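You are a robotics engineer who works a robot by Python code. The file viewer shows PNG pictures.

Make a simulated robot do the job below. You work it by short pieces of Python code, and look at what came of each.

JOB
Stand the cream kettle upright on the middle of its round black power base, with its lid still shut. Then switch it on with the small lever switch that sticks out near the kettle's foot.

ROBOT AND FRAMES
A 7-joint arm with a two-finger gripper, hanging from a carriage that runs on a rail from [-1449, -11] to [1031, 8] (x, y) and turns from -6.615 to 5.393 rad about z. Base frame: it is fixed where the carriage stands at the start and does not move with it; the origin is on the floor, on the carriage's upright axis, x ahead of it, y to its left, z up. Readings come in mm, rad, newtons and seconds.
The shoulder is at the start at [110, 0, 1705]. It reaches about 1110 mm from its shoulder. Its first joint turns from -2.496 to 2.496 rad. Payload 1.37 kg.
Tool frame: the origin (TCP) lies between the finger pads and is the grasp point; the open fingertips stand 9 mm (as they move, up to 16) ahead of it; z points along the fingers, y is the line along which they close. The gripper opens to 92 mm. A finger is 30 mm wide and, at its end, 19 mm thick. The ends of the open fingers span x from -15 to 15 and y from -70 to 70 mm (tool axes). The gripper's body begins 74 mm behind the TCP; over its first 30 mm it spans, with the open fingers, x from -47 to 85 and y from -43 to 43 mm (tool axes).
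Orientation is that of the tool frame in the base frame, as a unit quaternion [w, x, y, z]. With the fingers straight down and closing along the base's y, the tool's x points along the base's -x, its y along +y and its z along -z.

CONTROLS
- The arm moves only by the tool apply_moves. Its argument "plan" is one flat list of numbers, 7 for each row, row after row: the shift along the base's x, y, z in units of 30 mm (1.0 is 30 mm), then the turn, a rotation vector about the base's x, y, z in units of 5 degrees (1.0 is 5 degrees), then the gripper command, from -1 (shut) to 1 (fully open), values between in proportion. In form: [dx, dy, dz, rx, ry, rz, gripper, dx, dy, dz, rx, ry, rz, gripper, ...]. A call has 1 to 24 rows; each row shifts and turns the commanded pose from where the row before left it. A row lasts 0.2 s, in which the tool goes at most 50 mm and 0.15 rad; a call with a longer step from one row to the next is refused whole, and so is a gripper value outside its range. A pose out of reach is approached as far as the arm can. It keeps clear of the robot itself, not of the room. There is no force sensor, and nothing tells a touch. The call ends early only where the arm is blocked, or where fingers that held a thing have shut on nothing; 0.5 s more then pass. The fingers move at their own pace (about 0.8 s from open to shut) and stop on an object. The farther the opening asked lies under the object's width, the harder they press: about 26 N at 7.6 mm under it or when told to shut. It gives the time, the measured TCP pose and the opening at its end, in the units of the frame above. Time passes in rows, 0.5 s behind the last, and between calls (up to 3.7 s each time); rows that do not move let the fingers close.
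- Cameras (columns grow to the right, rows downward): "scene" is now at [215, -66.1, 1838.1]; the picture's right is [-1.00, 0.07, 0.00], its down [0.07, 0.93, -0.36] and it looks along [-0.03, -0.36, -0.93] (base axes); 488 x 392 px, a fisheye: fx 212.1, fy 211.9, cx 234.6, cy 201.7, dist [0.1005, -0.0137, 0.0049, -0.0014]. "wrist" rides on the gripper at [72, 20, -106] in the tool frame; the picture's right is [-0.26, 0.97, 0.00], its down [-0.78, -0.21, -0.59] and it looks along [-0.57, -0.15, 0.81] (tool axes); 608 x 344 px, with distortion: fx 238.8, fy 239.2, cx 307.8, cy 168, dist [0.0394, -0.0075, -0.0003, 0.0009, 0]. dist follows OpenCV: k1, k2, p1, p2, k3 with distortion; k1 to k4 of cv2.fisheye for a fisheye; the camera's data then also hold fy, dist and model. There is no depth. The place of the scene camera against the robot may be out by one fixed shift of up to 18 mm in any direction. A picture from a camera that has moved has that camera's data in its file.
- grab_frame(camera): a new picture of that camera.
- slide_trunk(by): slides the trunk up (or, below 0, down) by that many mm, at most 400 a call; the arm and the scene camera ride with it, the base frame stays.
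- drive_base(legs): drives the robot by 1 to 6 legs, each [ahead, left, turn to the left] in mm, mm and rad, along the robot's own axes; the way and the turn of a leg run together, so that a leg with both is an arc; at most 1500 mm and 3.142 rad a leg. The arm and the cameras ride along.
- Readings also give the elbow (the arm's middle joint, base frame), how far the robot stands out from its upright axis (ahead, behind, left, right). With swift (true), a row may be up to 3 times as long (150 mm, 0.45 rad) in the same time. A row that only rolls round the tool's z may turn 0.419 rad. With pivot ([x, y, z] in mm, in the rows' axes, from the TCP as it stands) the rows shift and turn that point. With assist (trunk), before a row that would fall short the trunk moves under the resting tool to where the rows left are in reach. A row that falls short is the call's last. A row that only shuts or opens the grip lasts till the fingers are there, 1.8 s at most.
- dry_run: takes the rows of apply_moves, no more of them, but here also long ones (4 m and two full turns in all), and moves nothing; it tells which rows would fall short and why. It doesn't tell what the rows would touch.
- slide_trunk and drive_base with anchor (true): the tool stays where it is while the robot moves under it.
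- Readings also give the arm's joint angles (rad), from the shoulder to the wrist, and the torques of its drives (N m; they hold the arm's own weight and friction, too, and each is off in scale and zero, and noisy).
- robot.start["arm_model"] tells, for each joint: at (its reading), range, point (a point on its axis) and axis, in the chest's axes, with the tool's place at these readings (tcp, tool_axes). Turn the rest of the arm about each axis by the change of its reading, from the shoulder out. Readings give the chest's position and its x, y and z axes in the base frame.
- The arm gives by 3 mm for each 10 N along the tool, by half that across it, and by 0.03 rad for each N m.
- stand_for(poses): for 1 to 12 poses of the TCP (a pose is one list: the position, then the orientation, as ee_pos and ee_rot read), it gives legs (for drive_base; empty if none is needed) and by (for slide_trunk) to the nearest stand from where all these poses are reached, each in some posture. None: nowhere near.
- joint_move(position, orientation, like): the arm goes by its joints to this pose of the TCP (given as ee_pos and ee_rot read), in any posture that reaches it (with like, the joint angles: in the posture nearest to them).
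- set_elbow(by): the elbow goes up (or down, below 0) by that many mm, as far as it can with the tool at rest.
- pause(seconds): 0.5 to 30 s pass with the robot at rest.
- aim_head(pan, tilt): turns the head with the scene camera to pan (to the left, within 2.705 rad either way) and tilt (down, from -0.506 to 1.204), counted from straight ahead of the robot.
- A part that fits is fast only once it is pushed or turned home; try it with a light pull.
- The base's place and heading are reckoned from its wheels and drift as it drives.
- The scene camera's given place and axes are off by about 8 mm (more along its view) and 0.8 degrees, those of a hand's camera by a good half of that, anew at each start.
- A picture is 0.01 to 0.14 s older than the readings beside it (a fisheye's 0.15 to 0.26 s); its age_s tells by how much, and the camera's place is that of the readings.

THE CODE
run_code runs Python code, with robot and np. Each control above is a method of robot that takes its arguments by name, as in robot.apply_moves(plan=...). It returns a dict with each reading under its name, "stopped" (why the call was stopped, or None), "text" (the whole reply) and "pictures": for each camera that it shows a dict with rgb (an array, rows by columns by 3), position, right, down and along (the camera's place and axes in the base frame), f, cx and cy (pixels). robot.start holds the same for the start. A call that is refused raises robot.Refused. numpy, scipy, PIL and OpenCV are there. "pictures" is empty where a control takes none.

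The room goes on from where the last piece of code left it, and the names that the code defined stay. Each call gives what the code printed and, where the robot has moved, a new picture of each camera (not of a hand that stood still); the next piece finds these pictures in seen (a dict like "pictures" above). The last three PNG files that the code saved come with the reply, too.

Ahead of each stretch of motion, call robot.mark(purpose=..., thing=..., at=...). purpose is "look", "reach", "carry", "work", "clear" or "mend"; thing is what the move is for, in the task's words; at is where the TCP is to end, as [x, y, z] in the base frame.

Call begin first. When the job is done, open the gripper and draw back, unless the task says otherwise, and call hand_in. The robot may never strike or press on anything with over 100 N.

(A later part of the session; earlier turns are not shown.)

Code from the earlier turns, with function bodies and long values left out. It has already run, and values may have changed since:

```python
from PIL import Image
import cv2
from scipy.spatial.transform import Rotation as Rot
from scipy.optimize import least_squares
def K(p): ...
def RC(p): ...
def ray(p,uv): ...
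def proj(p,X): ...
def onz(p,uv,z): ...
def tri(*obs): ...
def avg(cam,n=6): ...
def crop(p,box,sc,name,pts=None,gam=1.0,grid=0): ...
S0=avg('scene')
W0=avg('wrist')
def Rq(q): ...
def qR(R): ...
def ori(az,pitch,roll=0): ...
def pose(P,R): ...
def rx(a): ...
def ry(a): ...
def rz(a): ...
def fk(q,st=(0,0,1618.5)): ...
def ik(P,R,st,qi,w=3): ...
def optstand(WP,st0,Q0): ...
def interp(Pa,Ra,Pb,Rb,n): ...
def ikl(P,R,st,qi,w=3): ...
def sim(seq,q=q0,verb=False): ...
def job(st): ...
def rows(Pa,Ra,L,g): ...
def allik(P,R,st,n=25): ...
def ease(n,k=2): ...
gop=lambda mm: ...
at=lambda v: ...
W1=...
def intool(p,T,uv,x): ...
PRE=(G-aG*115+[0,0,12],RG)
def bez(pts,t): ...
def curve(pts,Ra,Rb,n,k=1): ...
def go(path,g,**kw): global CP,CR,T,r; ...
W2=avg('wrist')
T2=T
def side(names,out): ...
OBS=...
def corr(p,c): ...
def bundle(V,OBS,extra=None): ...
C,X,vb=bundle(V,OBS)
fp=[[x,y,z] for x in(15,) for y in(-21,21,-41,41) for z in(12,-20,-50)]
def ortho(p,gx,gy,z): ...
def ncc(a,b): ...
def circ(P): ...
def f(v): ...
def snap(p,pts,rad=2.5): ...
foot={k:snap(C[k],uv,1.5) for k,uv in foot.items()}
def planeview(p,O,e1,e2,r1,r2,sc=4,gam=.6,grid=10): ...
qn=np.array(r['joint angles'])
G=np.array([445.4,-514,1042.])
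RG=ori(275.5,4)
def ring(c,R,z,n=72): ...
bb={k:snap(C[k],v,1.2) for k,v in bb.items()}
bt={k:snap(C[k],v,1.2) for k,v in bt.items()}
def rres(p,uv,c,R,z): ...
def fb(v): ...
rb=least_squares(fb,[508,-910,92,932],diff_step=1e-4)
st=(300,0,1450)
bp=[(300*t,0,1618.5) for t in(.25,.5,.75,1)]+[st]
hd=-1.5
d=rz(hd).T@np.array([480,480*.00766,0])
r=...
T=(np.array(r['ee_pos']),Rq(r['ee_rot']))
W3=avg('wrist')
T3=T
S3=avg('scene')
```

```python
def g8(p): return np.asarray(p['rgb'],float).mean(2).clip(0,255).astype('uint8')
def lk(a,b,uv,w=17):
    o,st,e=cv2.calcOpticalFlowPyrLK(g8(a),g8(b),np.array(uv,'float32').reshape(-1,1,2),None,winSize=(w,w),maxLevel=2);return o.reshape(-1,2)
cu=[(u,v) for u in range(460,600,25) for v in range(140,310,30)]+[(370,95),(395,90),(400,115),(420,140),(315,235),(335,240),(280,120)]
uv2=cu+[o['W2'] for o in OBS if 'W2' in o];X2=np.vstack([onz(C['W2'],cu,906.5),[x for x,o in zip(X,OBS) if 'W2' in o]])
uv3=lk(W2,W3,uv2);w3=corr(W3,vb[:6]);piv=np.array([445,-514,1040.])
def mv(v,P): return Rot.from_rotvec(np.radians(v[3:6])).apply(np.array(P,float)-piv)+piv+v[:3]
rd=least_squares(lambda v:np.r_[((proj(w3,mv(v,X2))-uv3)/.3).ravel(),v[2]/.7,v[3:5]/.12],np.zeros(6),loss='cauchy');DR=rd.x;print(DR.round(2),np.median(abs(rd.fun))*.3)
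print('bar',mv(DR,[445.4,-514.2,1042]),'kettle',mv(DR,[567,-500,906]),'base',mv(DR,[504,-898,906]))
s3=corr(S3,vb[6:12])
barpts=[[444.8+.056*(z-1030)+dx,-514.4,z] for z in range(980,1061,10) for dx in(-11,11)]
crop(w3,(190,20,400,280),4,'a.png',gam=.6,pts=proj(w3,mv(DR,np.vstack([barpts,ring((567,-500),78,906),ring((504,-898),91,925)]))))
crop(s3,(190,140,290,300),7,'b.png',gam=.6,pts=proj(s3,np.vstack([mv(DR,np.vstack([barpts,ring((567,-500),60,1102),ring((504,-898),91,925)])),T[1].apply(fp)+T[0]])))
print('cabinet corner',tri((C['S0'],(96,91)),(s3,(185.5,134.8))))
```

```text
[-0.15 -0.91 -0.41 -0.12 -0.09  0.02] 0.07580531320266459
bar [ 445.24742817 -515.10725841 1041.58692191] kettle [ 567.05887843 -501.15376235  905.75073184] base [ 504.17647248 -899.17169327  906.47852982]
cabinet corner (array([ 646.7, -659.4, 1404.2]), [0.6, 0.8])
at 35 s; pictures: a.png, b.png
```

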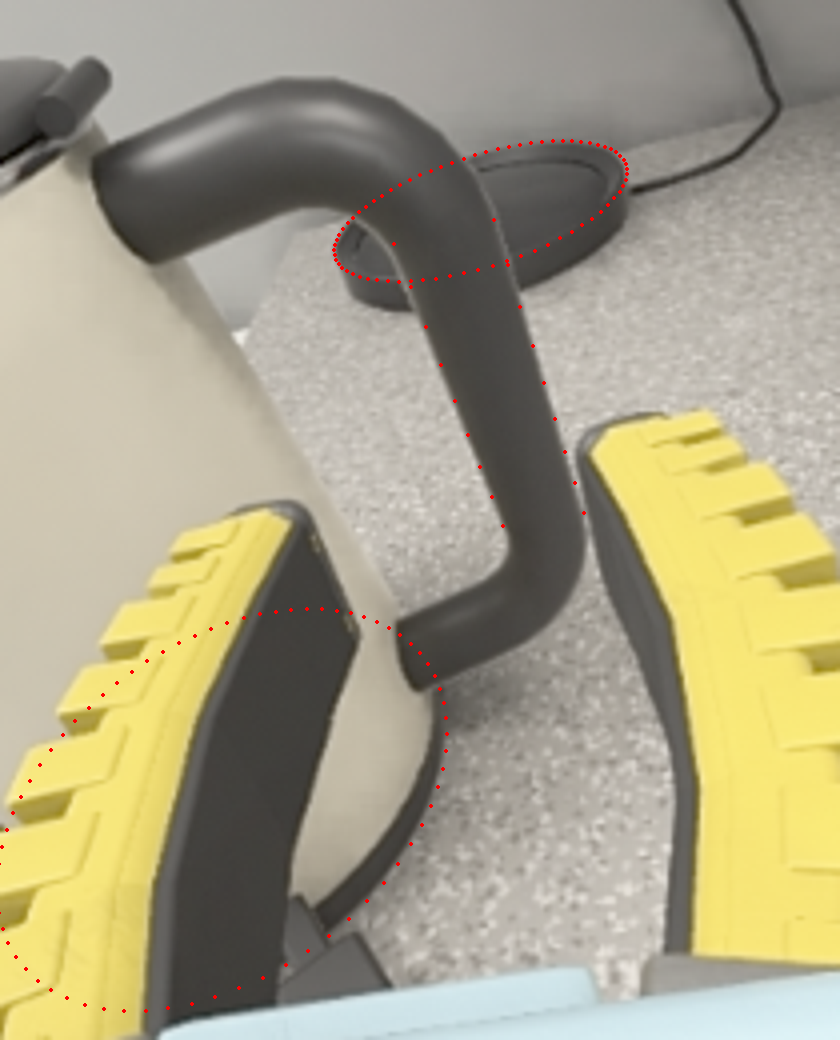

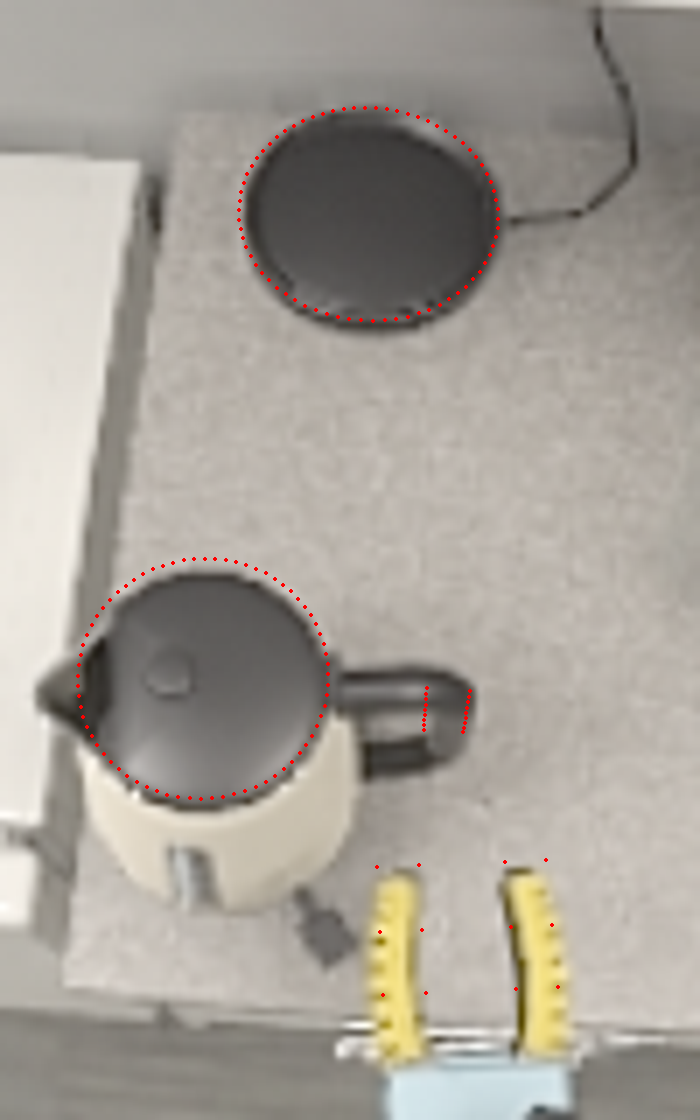

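```python
CP,CR=T[0].copy(),T[1]
G=np.array([445.4,-515.5,1041.]);RG=ori(275.5,2);aG=RG.apply([0,0,1])
full=[(G-45*aG,RG),(G,RG),(G+[0,0,50],RG),((435,-650,1091),ori(262,2)),((415,-760,1091),ori(252,2)),((393,-848,1085),ori(245.5,2)),((393,-848,1052),ori(245.5,2)),((426,-772,1055),ori(245.5,2)),((490,-760,1000),ori(265,30)),((502,-788,945),ori(270,40))]
print(robot.dry_run(plan=rows(CP,CR,full,0))['text'])
go(curve([CP,G-75*aG,G-45*aG],CR,RG,4),gop(40))
W4=avg('wrist');T4=T;w4=corr(W4,vb[:6])
crop(w4,(100,0,460,300),3,'a.png',gam=.6,pts=proj(w4,mv(DR,np.vstack([barpts,ring((567,-500),78,906),ring((504,-898),91,925)]))),grid=20)
```

```text
every row is in reach
t: 36.1
ee_pos: [440.3, -469.4, 1042.1]
ee_rot: [0.466, 0.535, -0.482, 0.514]
opening: 40.4
joint angles: [0.998, -0.208, -0.035, 0.501, 1.592, -0.335, 1.363]
joint torques: [0.48, 3.26, -1.73, 5.51, 2.28, -0.45, -0.07]
elbow: [567.5, -56.1, 1093.2]
joints allow a turn about the tool's z of: [1.571, -4.363]
trunk travel left (down, up): [-477.0, 104.0]
robot x, y, heading: [474.4, 6.5, -1.435]
stands out: [484.0, 140.0, 230.0, 149.0]
chest position: [474.5, 3.3, 1561.2]
chest axes: [[0.1281, -0.9918, -0.0001], [0.9918, 0.1281, 0.0], [0.0, -0.0001, 1.0]]
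head pan, tilt: [-0.07, 1.101]
err [-0.8  1.3 -0.5] [0.11 0.19 0.29]
at 36 s; pictures: scene, wrist, a.png
```

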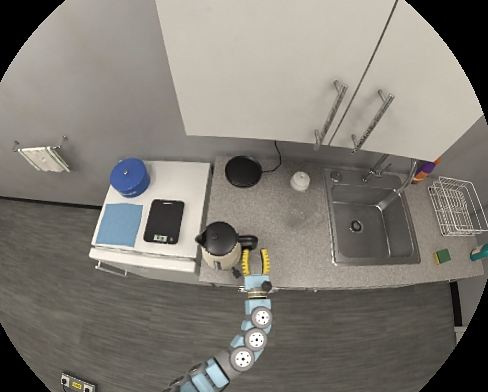

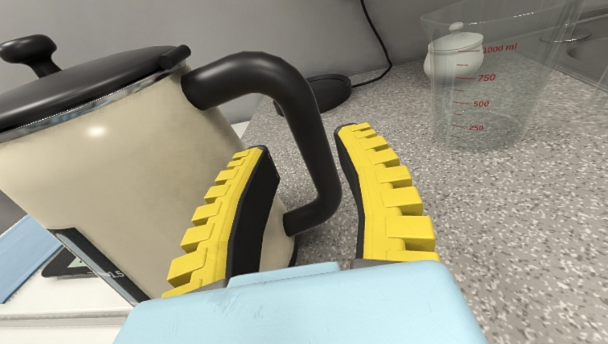

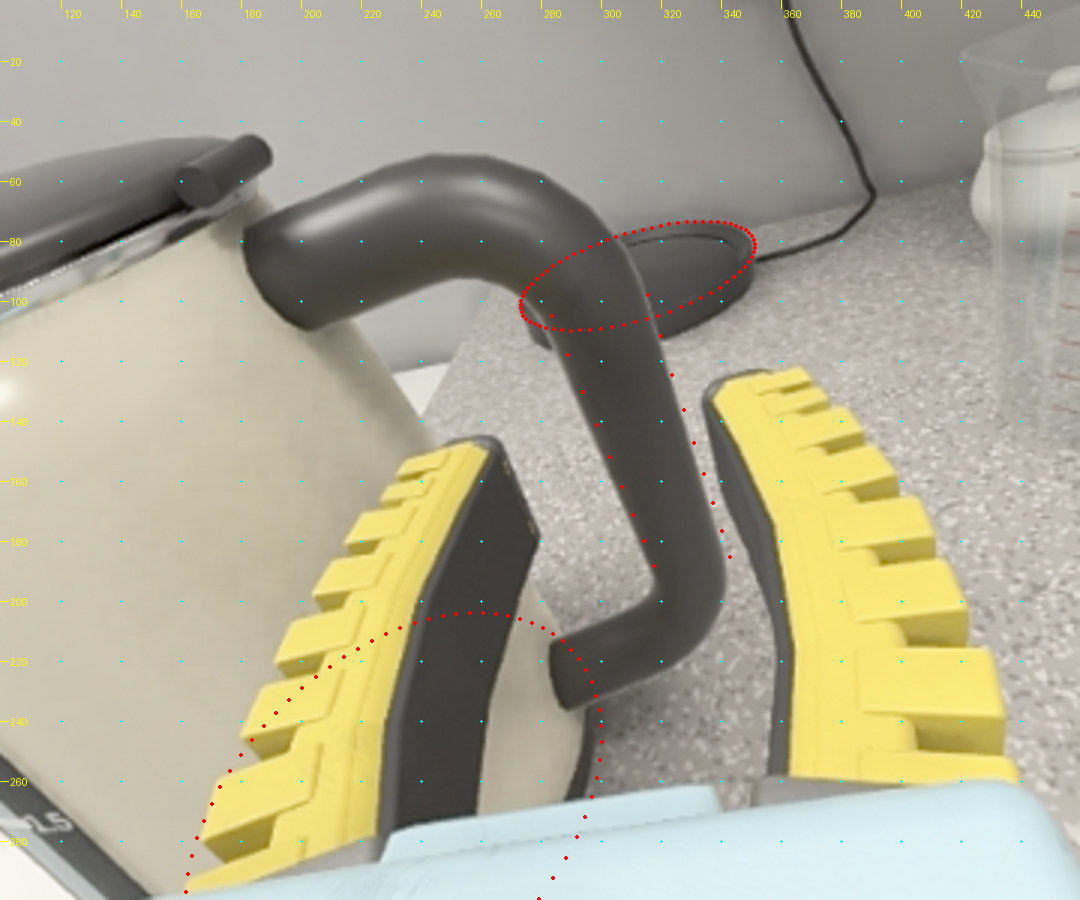

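```python
G=np.array([446.6,-516.5,1041.5])
pth=curve([CP,G],CR,RG,4)+[(G,RG),(G,RG),(G,RG)]
go(pth,[gop(40)]*5+[-1,-1])
W5=avg('wrist',4);T5=T;w5=corr(W5,vb[:6]);S5=avg('scene',4);tq5=r['joint torques']
crop(w5,(0,0,608,344),2,'a.png',gam=.6,pts=proj(w5,mv(DR,np.vstack([barpts,ring((567,-500),78,906),ring((504,-898),91,925),X[[6,11,12,17]]]))),grid=20)
crop(S5,(190,200,290,300),8,'b.png',gam=.6)
```

```text
t: 38.2
ee_pos: [443.1, -517.2, 1041.7]
ee_rot: [0.468, 0.537, -0.48, 0.512]
opening: 19.8
joint angles: [0.864, -0.178, -0.11, 0.485, 1.464, -0.307, 1.372]
joint torques: [0.65, 1.67, -1.83, 4.24, 2.57, -0.78, 0.18]
elbow: [563.4, -94.1, 1083.8]
joints allow a turn about the tool's z of: [2.094, -4.363]
trunk travel left (down, up): [-477.0, 104.0]
robot x, y, heading: [474.4, 6.5, -1.435]
stands out: [530.0, 140.0, 211.0, 150.0]
chest position: [474.5, 3.1, 1561.2]
chest axes: [[0.1281, -0.9918, 0.0002], [0.9918, 0.1281, -0.0001], [0.0001, 0.0002, 1.0]]
head pan, tilt: [-0.07, 1.101]
err [-3.5 -0.7  0.2] [0.09 0.65 0.3 ]
at 38 s; pictures: scene, wrist, a.png, b.png
```

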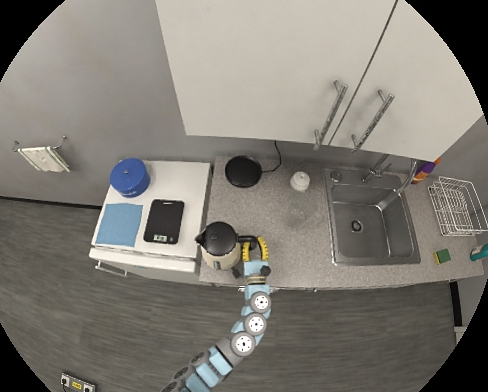

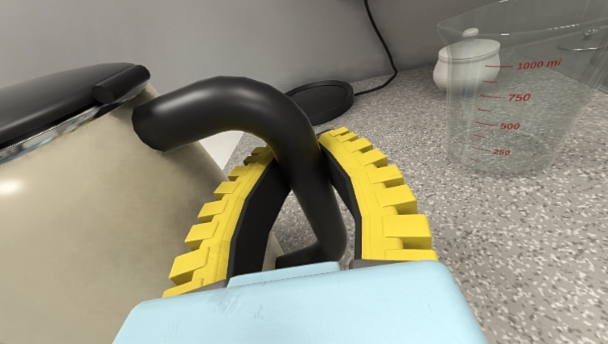

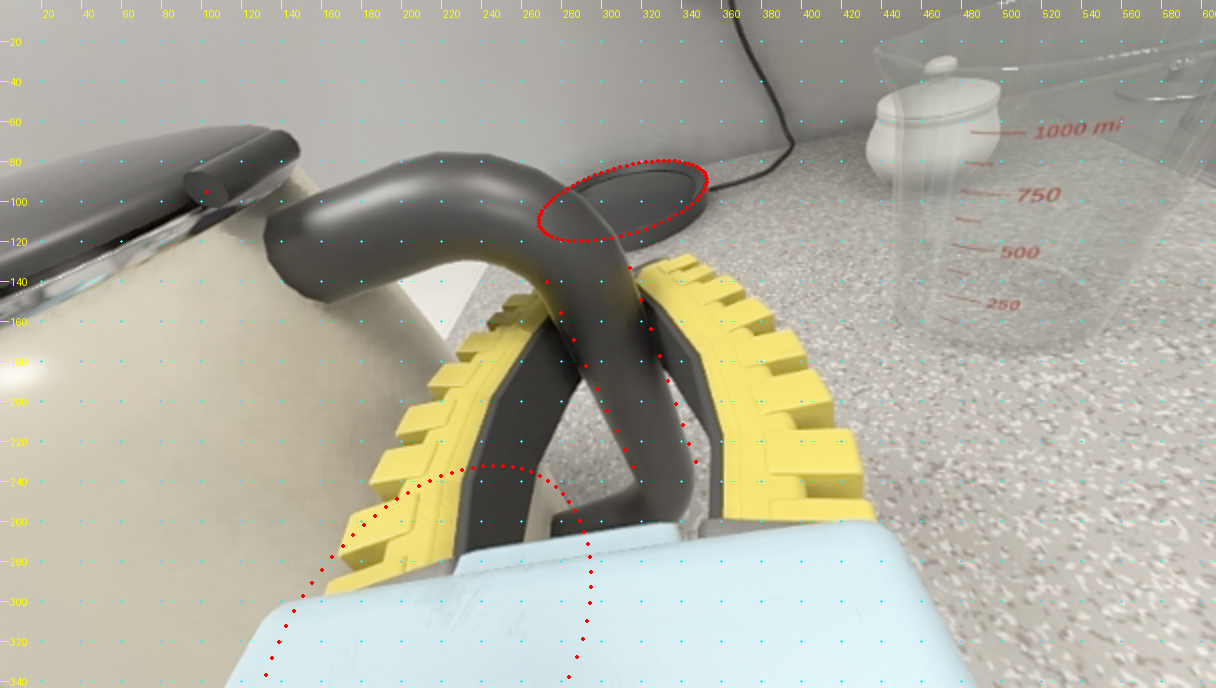

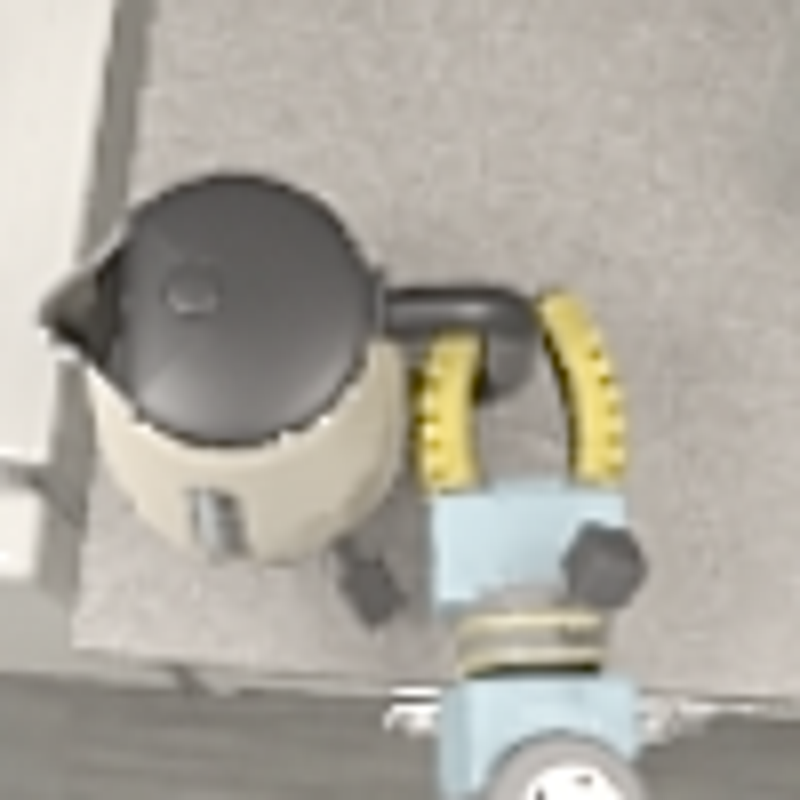

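```python
robot.mark(purpose='carry',thing='cream kettle',at=[393,-848,1053])
go(curve([CP,CP+[0,0,25],CP+[0,-15,55]],CR,RG,6,2),-1)
W6=avg('wrist',3);T6=T;w6=corr(W6,vb[:6]);S6=avg('scene',3)
Image.fromarray((np.vstack([W5['rgb'],W6['rgb']])/255).__pow__(.6).__mul__(255).astype('uint8')).resize((1216,1376)).save('a.png')
crop(S6,(180,190,290,300),8,'b.png',gam=.6,grid=10)
```

```text
t: 39.9
ee_pos: [445.7, -529.9, 1094.3]
ee_rot: [0.471, 0.536, -0.478, 0.512]
opening: 0.8
joint angles: [0.742, -0.182, -0.14, 0.538, 1.279, -0.288, 1.6]
joint torques: [1.42, 14.43, -5.32, 18.34, 4.43, 0.59, 0.44]
elbow: [558.7, -96.2, 1102.3]
joints allow a turn about the tool's z of: [1.745, -6.283]
trunk travel left (down, up): [-477.0, 104.0]
robot x, y, heading: [474.4, 6.5, -1.435]
stands out: [541.0, 140.0, 209.0, 144.0]
chest position: [474.5, 3.6, 1561.2]
chest axes: [[0.1281, -0.9918, -0.0005], [0.9918, 0.1281, 0.0001], [0.0, -0.0006, 1.0]]
head pan, tilt: [-0.07, 1.101]
err [-0.9  1.6 -2.2] [-0.26  0.86  0.19]
at 40 s; pictures: scene, wrist, a.png, b.png
```

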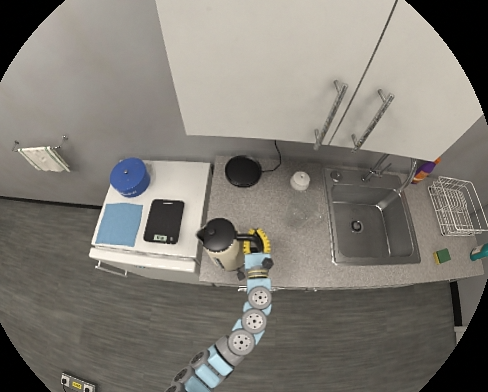

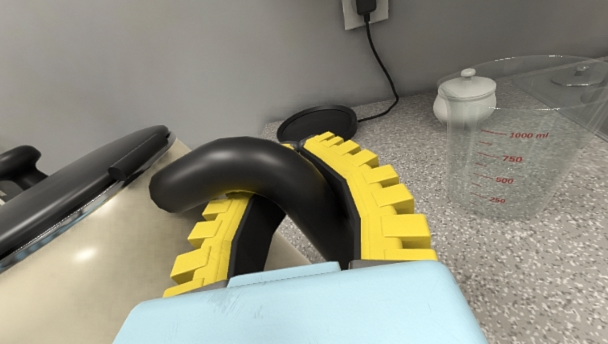

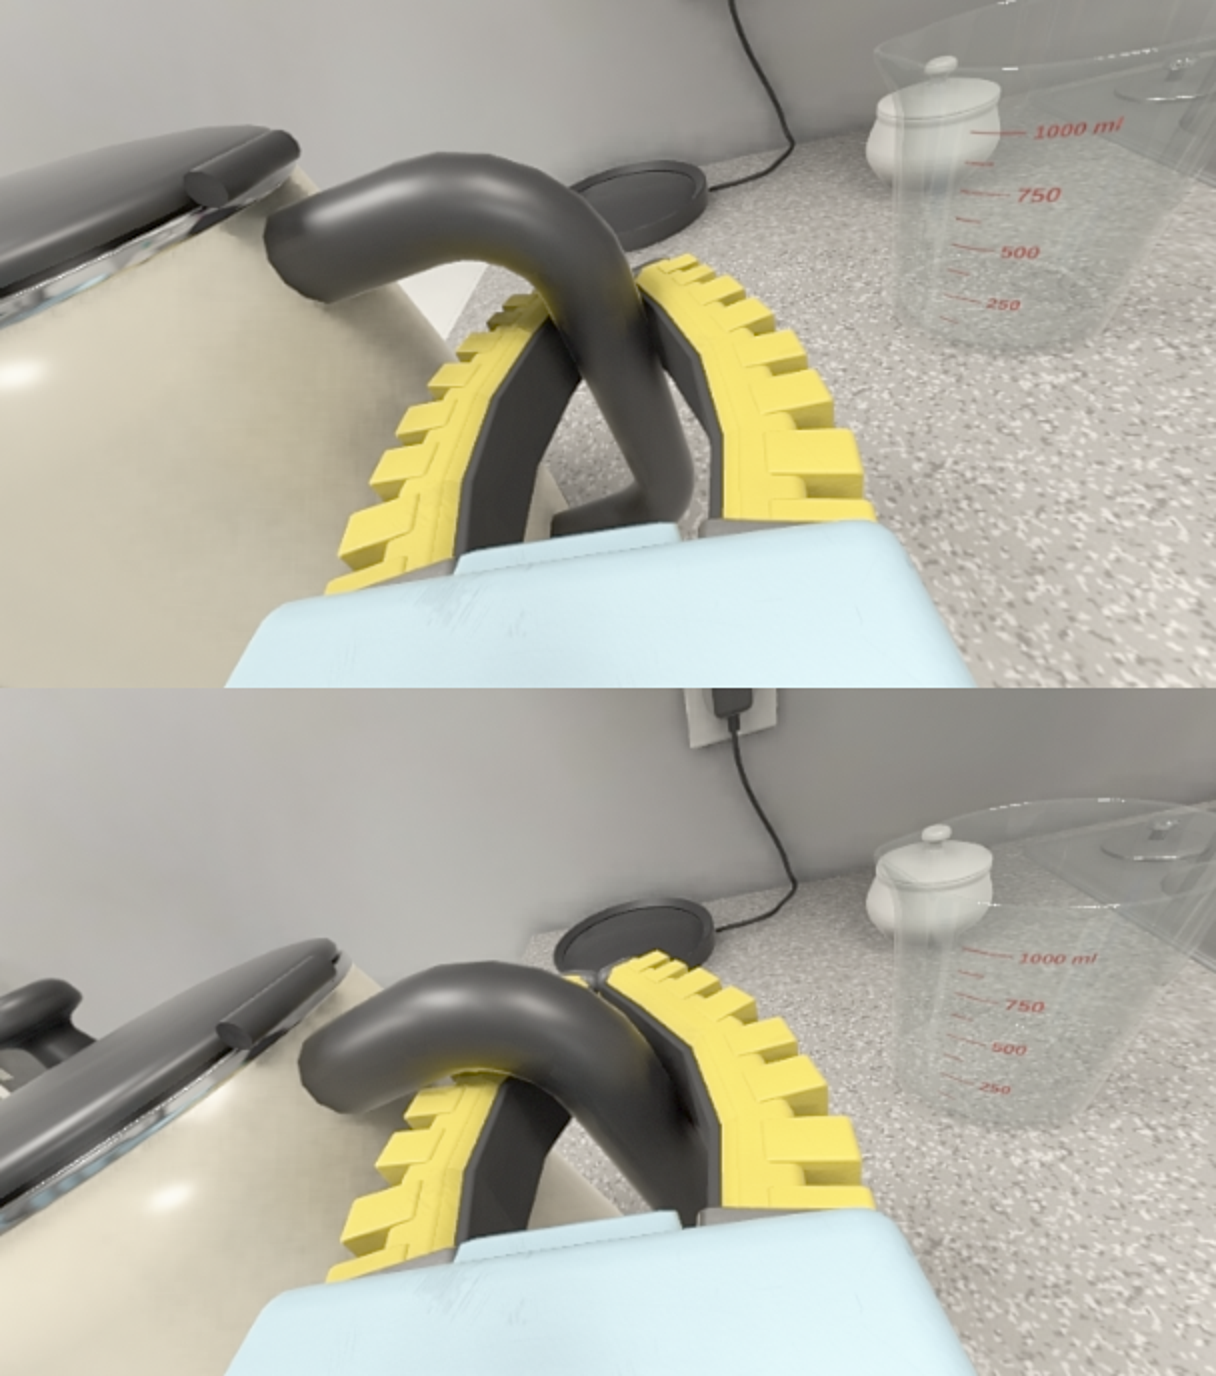

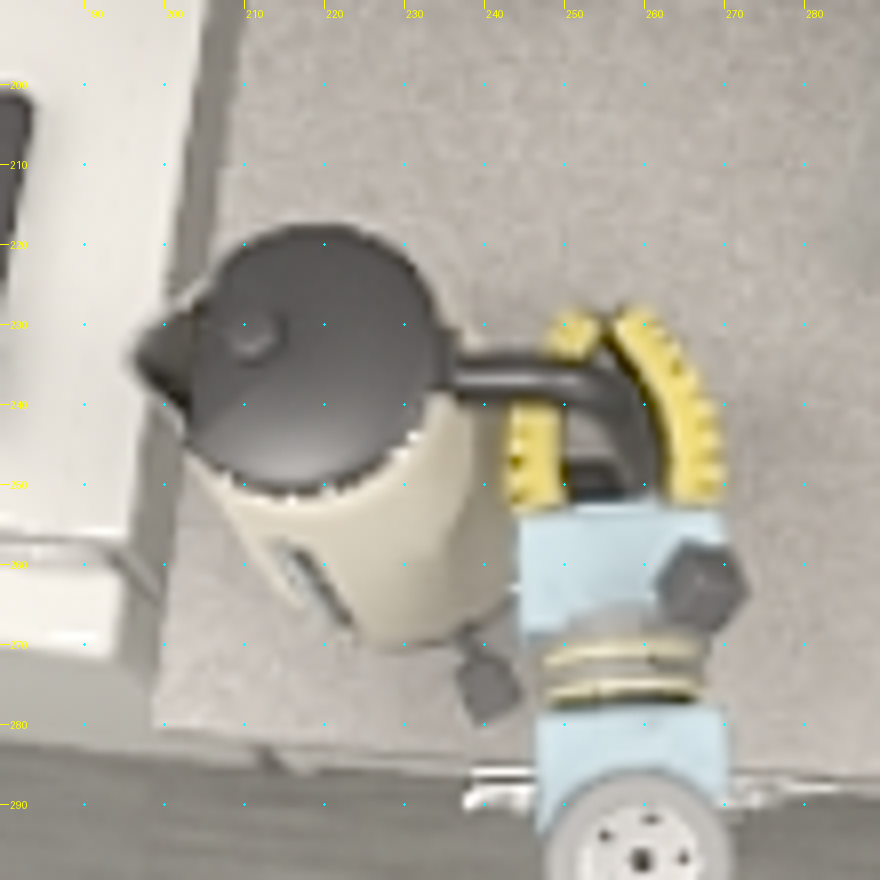

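```python
crop(W6,(0,100,400,300),4,'a.png',gam=.55,grid=10)
crop(S3,(90,150,290,290),7,'b.png',gam=.7,grid=10)
crop(W4,(0,20,360,310),4,'c.png',gam=.55,grid=10)
```

```text
at 40 s; pictures: a.png, b.png, c.png
```

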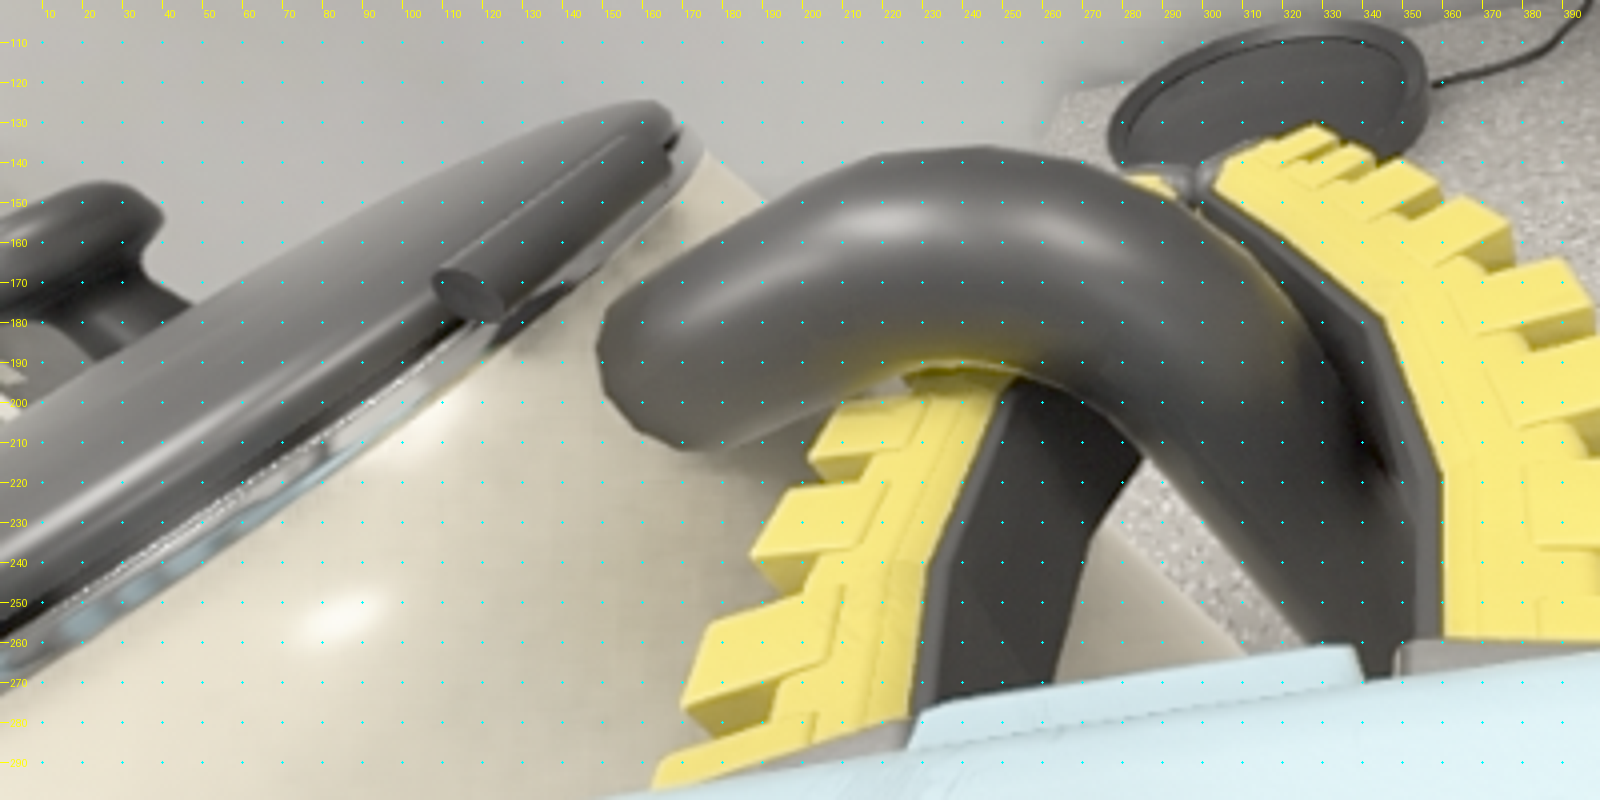

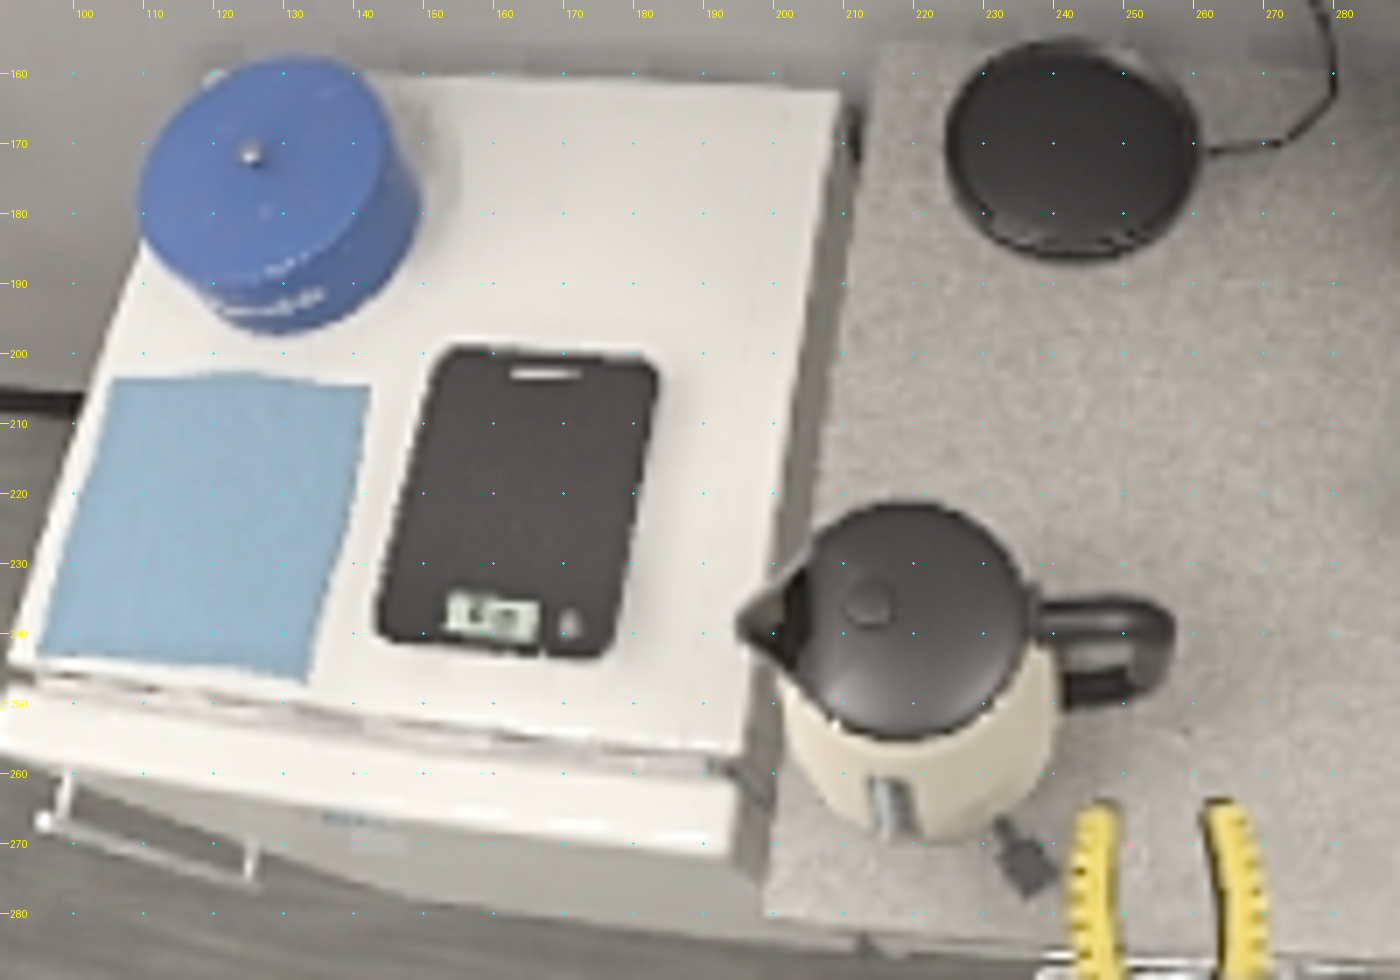

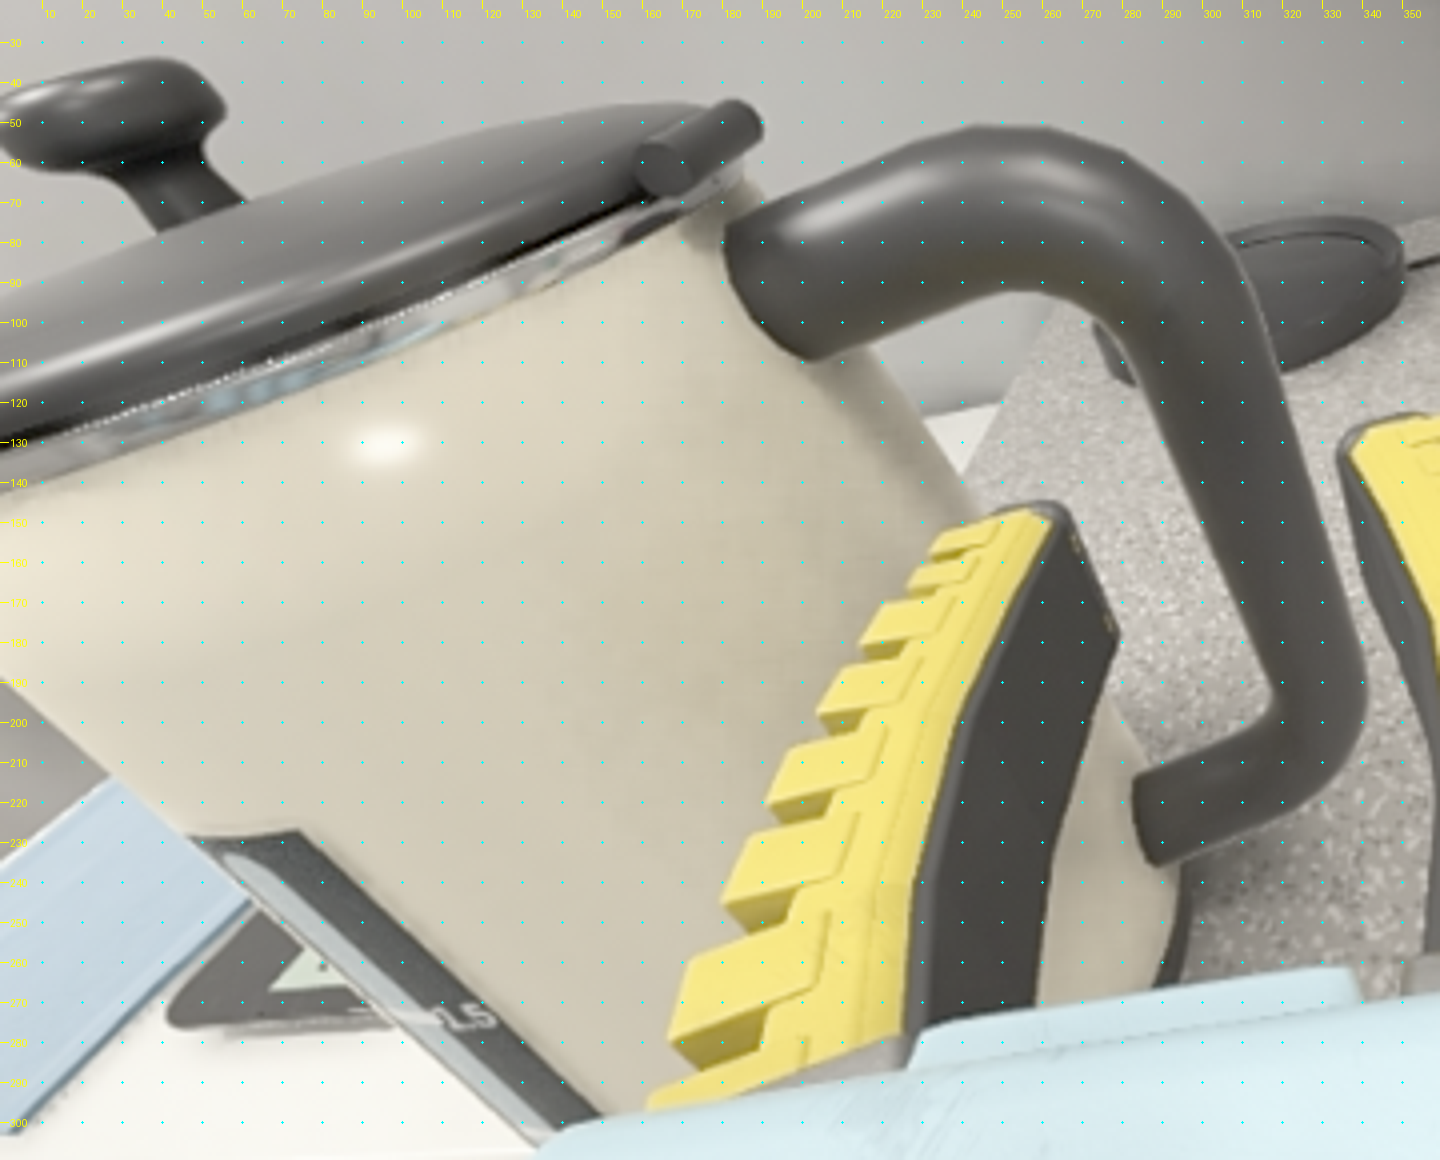

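```python
V=dict(S0=S0,W0=W0,W1=W1,W2=W2,S3=S3,W4=W4,W5=W5,W6=W6)
add={0:dict(S3=(125.4,171.7)),1:dict(S3=(142.6,204.7)),2:dict(S3=(133.2,247.3),W4=(4,303)),3:dict(S3=(105.6,203.6)),4:dict(S3=(159.8,237.7)),5:dict(S3=(167.5,202.8)),
6:dict(S3=(213.7,235.7),W4=(28,48.5)),7:dict(S3=(301.5,176.2),W4=(457,26.5),W5=(470,32),W6=(467.7,72.3)),
8:dict(W4=(486.5,77.3),W5=(518.7,97),W6=(512.3,159)),9:dict(W4=(481,103.3),W5=(509.5,125.7),W6=(504,180.3)),10:dict(W4=(476,128),W5=(501,151.7),W6=(496,199.8)),
11:dict(W4=(46,228)),12:dict(W4=(74,226.7)),15:dict(S3=(261.3,171.3),W4=(350.5,86.3),W5=(353.5,93.8),W6=(357,121)),17:dict(W4=(165.6,62))}
OB2=[dict(o,**add.get(i,{})) for i,o in enumerate(OBS)]+[dict(S0=(167,205.7),S3=(236.2,273.3)),dict(S0=(123,175.5),S3=(194.5,238.5),W1=(310,79))]
def extra(C): # gripper centre line in the scene views
    o=[]
    for k,Tk,uv in(('S0',T2,(171.9,199.3)),('S3',T3,(255.7,277))):
        o.append((proj(C[k],Tk[1].apply([13,0,-30])+Tk[0])[0]-uv)/[.4,1.5])
    return np.concatenate(o)
C,X,vb=bundle(V,OB2,extra);print(X.round(1));print(vb[12:12+6*len(V)].reshape(-1,6).round(2))
print([{k:float(np.linalg.norm(proj(C[k],x)[0]-uv).round(1)) for k,uv in o.items()} for x,o in zip(X,OB2)])
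```

```text
cost 20.443785448582332 wrist [ 2.39 -0.7  -3.61  0.09  0.08 -0.31] scene [ 7.81 -7.4  10.25 -0.64 -0.31 -1.18]
[[1091.8 -838.1  945.1]
 [ 996.1 -703.7  851.5]
 [ 988.6 -487.2  847.8]
 [1215.8 -695.8  848.9]
 [ 859.5 -542.7  865.2]
 [ 861.5 -719.9  864.3]
 [ 579.1 -496.4 1129.1]
 [ 234.6 -844.   996.6]
 [ 284.6 -618.1 1002.9]
 [ 284.  -620.   974.8]
 [ 281.9 -624.4  942.4]
 [ 581.8 -433.8 1052.9]
 [ 559.4 -431.9 1053.2]
 [ 515.5 -438.9  931.7]
 [ 498.2 -428.6  929.3]
 [ 413.4 -904.4  914.1]
 [ 371.1 -980.4 1120.1]
 [ 502.2 -490.2 1106.9]
 [ 497.8 -408.7  933.8]
 [ 646.6 -490.1 1099.4]]
[[-0.03  0.06  0.02 -0.05 -0.03 -0.01]
 [-0.03  0.03 -0.03 -0.01 -0.01 -0.02]
 [-0.16  0.13  0.   -0.03 -0.01  0.03]
 [-0.13 -0.65 -0.19  0.05  0.02  0.02]
 [ 0.06 -0.09  0.02  0.03  0.01 -0.01]
 [ 0.37  0.31  0.05  0.02 -0.   -0.08]
 [-0.19 -0.11  0.16 -0.05 -0.05 -0.01]
 [ 0.11  0.1  -0.13  0.02  0.04  0.02]]
[{'S0': 0.3, 'W0': 0.3, 'W1': 0.4, 'S3': 0.5}, {'S0': 0.2, 'W0': 0.4, 'W1': 0.4, 'W2': 0.4, 'S3': 0.4}, {'S0': 0.6, 'W0': 0.3, 'W1': 0.2, 'W2': 0.1, 'S3': 0.5, 'W4': 0.1}, {'S0': 0.4, 'W0': 0.3, 'W1': 0.9, 'W2': 0.9, 'S3': 0.3}, {'S0': 0.1, 'W0': 0.3, 'W1': 0.3, 'W2': 0.1, 'S3': 0.2}, {'S0': 0.4, 'W0': 0.3, 'W1': 0.5, 'S3': 0.5}, {'S0': 0.5, 'W1': 0.3, 'W2': 0.1, 'S3': 0.1, 'W4': 0.1}, {'S0': 0.6, 'W1': 0.3, 'W2': 0.5, 'S3': 0.4, 'W4': 1.0, 'W5': 0.2, 'W6': 0.2}, {'W1': 0.2, 'W2': 0.1, 'W4': 0.2, 'W5': 0.3, 'W6': 0.3}, {'W1': 0.1, 'W2': 0.3, 'W4': 0.1, 'W5': 0.2, 'W6': 0.2}, {'W1': 0.2, 'W2': 0.2, 'W4': 0.3, 'W5': 0.3, 'W6': 0.6}, {'W1': 0.2, 'W2': 0.1, 'W4': 0.2}, {'W1': 0.5, 'W2': 0.4, 'W4': 0.3}, {'W1': 0.4, 'W2': 0.3}, {'W1': 0.6, 'W2': 0.4}, {'S0': 0.4, 'W2': 0.2, 'S3': 0.7, 'W4': 0.9, 'W5': 0.5, 'W6': 0.4}, {'S0': 0.0, 'W1': 0.0}, {'W1': 0.1, 'W2': 0.1, 'W4': 0.1},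 {'S0': 0.0, 'S3': 0.0}, {'S0': 0.3, 'S3': 0.2, 'W1': 0.0}]
at 40 s; pictures: none, as the robot has not moved
```

```python
gx,gy=np.meshgrid(np.arange(290,365,1.),np.arange(-625,-550,1.))
zs=np.arange(900,920,1);print([zs[np.argmax([ncc(ortho(C[a],gx,gy,z),ortho(C[b],gx,gy,z)) for z in zs])] for a,b in(('W1','W2'),('W2','W5'),('W2','W6'),('W5','W6'),('W4','W6'))])
Z0=910.
# kettle frame: x toward the handle, z up, origin under the foot
def hline(sh):
    a=np.array([55,sh[6]]);c=np.array([sh[7],sh[8]]);e=np.array([sh[9],70]);L=sh[10]
    b=c+(a-c)/np.linalg.norm(a-c)*L;d=c+(e-c)/np.linalg.norm(e-c)*L
    P=np.vstack([np.linspace(a,b,40),[bez([b,c,d],t) for t in np.linspace(0,1,50)],np.linspace(d,e,80)]);return np.c_[P[:,0],np.zeros(len(P)),P[:,1]]
def kres(p,E,t,R,sh):
    o=R.inv().apply(p['position']-t);out=[];f_=p['f']
    for part,uv in E.items():
        if part=='pts':
            for i,u in uv.items(): out.append(proj(p,R.apply(KP[i])+t)[0]-u)
            continue
        d=R.inv().apply(ray(p,uv)).reshape(-1,3)
        if part in('tube','cone'):
            if part=='tube':
                H=hline(sh)-o;D=np.linalg.norm(np.cross(H[None],d[:,None]),axis=2);i=D.argmin(1);out.append((D.min(1)-sh[11])*f_/np.linalg.norm(H[i],axis=1)*.6)
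            else:
                h=np.linspace(14,200,187);tt=(h[None]-o[2])/d[:,2:3];D=np.hypot(o[0]+tt*d[:,:1],o[1]+tt*d[:,1:2])-(sh[0]+(sh[1]-sh[0])*(h-14)/178);i=D.argmin(1);out.append(D.min(1)*f_/tt[np.arange(len(i)),i])
        else:
            h,rr_={'chrome':(sh[2],sh[3]),'lid':(sh[4],sh[5]),'foot':(1,sh[12])}[part]
            Q=proj(p,R.apply(ring((0,0),rr_,h,360))+t);oo=[]
            for u in uv:
                i=np.linalg.norm(Q-u,axis=1).argmin();tg=Q[(i+1)%360]-Q[i-1];tg/=np.linalg.norm(tg);e=u-Q[i];oo.append(e[0]*tg[1]-e[1]*tg[0])
            out.append(oo)
    return np.concatenate(out)
ED=dict(
W1=dict(tube=[(436,175),(427.5,187),(458.8,179),(448.7,193),(433,213),(463,162),(458,148)],cone=[(305,124),(297,148),(288,170),(283,186)],foot=foot['W1'],chrome=[(330,107),(345,116.5),(385,128),(400,129)]),
W2=dict(tube=[(299.3,100),(307,120),(315,140),(326,100),(331.5,120),(230,50),(245,43),(270,37.5),(290,42),(305,53),(245,79),(258,73.5)],cone=[(72,121),(95,149),(116,174),(255,111),(270,138),(283,163)],foot=foot['W2'],chrome=[(85,112),(110,106),(140,96),(170,83),(195,68)]),
W4=dict(tube=[(200,66),(220,56.5),(250,50.8),(280,57),(298,70),(323,127),(330,150),(338,175),(292,133),(301,156),(312,180),(225,100),(248,92)],cone=[(10,197),(35,219),(225,115),(236,133),(280,200)],chrome=[(20,136),(60,123),(100,108),(140,91)]),
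S3=dict(lid=[(219,221),(210,223.5),(229,224),(235,232),(233,248),(227,253.5),(218,255.5)],cone=[(202,254),(207,263),(222,269.5),(235,263),(240,255)]),
S0=dict(lid=[(135,161.5),(143,159),(151,162),(130,181)],foot=[(171.3,192),(168,199),(160,204.7)]))
ED={k:{pt:snap(C[k],uv,1.5) for pt,uv in E.items()} for k,E in ED.items()}
sh0=np.array([78,60,190,60,199,60,176,119,180,125,28,11,78.])
def fs(v): return np.concatenate([kres(C[k],E,np.array([v[0],v[1],Z0]),Rot.from_euler('z',v[2],degrees=True),v[3:]) for k,E in ED.items()]+[(v[3:]-sh0)/10])
rs=least_squares(fs,np.r_[566,-499,185.5,sh0],loss='soft_l1',diff_step=1e-4);print(rs.x.round(1),np.sqrt(np.mean(rs.fun**2)),abs(rs.fun).max())
SH=rs.x[3:];K0=(np.array([*rs.x[:2],Z0]),Rot.from_euler('z',rs.x[2],degrees=True))
KP={n:K0[1].inv().apply(X[i]-K0[0]) for n,i in dict(knob=6,hinge=17,lever=18,spout=19,g1=11,g2=12,stem=13,pad=14).items()};print({k:v.round(1) for k,v in KP.items()})
def cam(p): return corr(p,vb[:6] if p['model']!='fisheye' else vb[6:12])
def kfit(views,K_):
    views=[(p,{pt:(uv if pt=='pts' else snap(p,uv,1.5)) for pt,uv in E.items()}) for p,E in views]
    g=lambda v:(K_[0]+v[:3]-100,Rot.from_rotvec(np.radians(v[3:]-100))*K_[1])
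    rr=least_squares(lambda v:np.concatenate([kres(p,E,*g(v),SH) for p,E in views]),np.full(6,100.),loss='soft_l1',diff_step=2e-4);t,R=g(rr.x)
    F=R.apply(ring((0,0),SH[12],0))+t;up=R.apply([0,0,1]);hx=R.apply([1,0,0])
    print('rms',np.sqrt(np.mean(rr.fun**2)).round(2),'foot',t.round(1),'up',up.round(3),'tilt',np.degrees(np.arccos(up[2])).round(1),'handle az',np.degrees(np.arctan2(hx[1],hx[0])).round(1)%360,'foot z',F[:,2].min().round(1),F[:,2].max().round(1));return t,R
def kpts(Kp): return Kp[1].apply(np.vstack([ring((0,0),SH[12],0),ring((0,0),SH[3],SH[2]),hline(SH)[::6],list(KP.values())]))+Kp[0]
E6w=dict(tube=[(165,166),(185,154),(205,144),(243,135.7),(270,140),(215,198),(190,208),(295,223),(310,240),(322,254)],cone=[(180,141),(186,146),(285,238),(300,252)],chrome=[(20,259),(50,240),(80,219),(110,197)],pts=dict(hinge=(116.3,173.2)))
E6s=dict(lid=[(219,217.5),(210,220.5),(228,220),(233.5,227),(230,243.5),(222,250.3),(213,251.3),(206,248)],cone=[(208,254),(214,263),(230,270),(241,267)],pts=dict(knob=(211.2,231.3),lever=(240.3,275.5),spout=(195.5,234)))
K6=kfit([(cam(W6),E6w),(cam(S6),E6s)],(K0[0]+[-30,0,25],Rot.from_euler('y',12,degrees=True)*K0[1]))
crop(cam(S6),(180,190,290,300),8,'b.png',gam=.6,pts=proj(cam(S6),kpts(K6)));crop(W6,(0,100,400,300),3,'a.png',gam=.6,pts=proj(cam(W6),kpts(K6)))
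print(T6[1].inv().apply(K6[1].apply(hline(SH)[20:130:10])+K6[0]-T6[0]).round(1))
```

```text
[np.int64(911), np.int64(908), np.int64(906), np.int64(905), np.int64(906)]
[ 565.7 -497.3  186.8   77.9   59.3  190.    57.8  196.8   59.9  175.2  119.3  180.7  125.7   32.2   11.2   77.5] 0.44157996649886283 2.5166214045487867
{'knob': array([-13.5,   0.7, 219.1]), 'hinge': array([ 62.1, -14.6, 196.9]), 'lever': array([ 56.8, -96. ,  23.8]), 'spout': array([-81.2,   2.5, 189.4]), 'g1': array([-23.5, -61.1, 142.9]), 'g2': array([ -1.6, -65.7, 143.2]), 'stem': array([ 42.9, -64. ,  21.7]), 'pad': array([ 58.8, -76.2,  19.3])}
rms 0.67 foot [ 525.1 -491.9  926. ] up [ 0.228 -0.079  0.971] tilt 13.9 handle az 178.7 foot z 907.3 944.6
[[ 19.7 -52.  -21.3]
 [ 22.1 -44.2 -22.3]
 [ 24.3 -37.1 -23.2]
 [ 26.5 -25.6 -24.7]
 [ 25.3 -15.9 -26.1]
 [ 20.7  -8.  -27.4]
 [ 12.8  -2.  -28.6]
 [  2.7   1.8 -29.5]
 [ -6.9   4.4 -30.3]
 [-16.5   7.  -31. ]
 [-26.    9.6 -31.8]]
at 40 s; pictures: b.png, a.png
```

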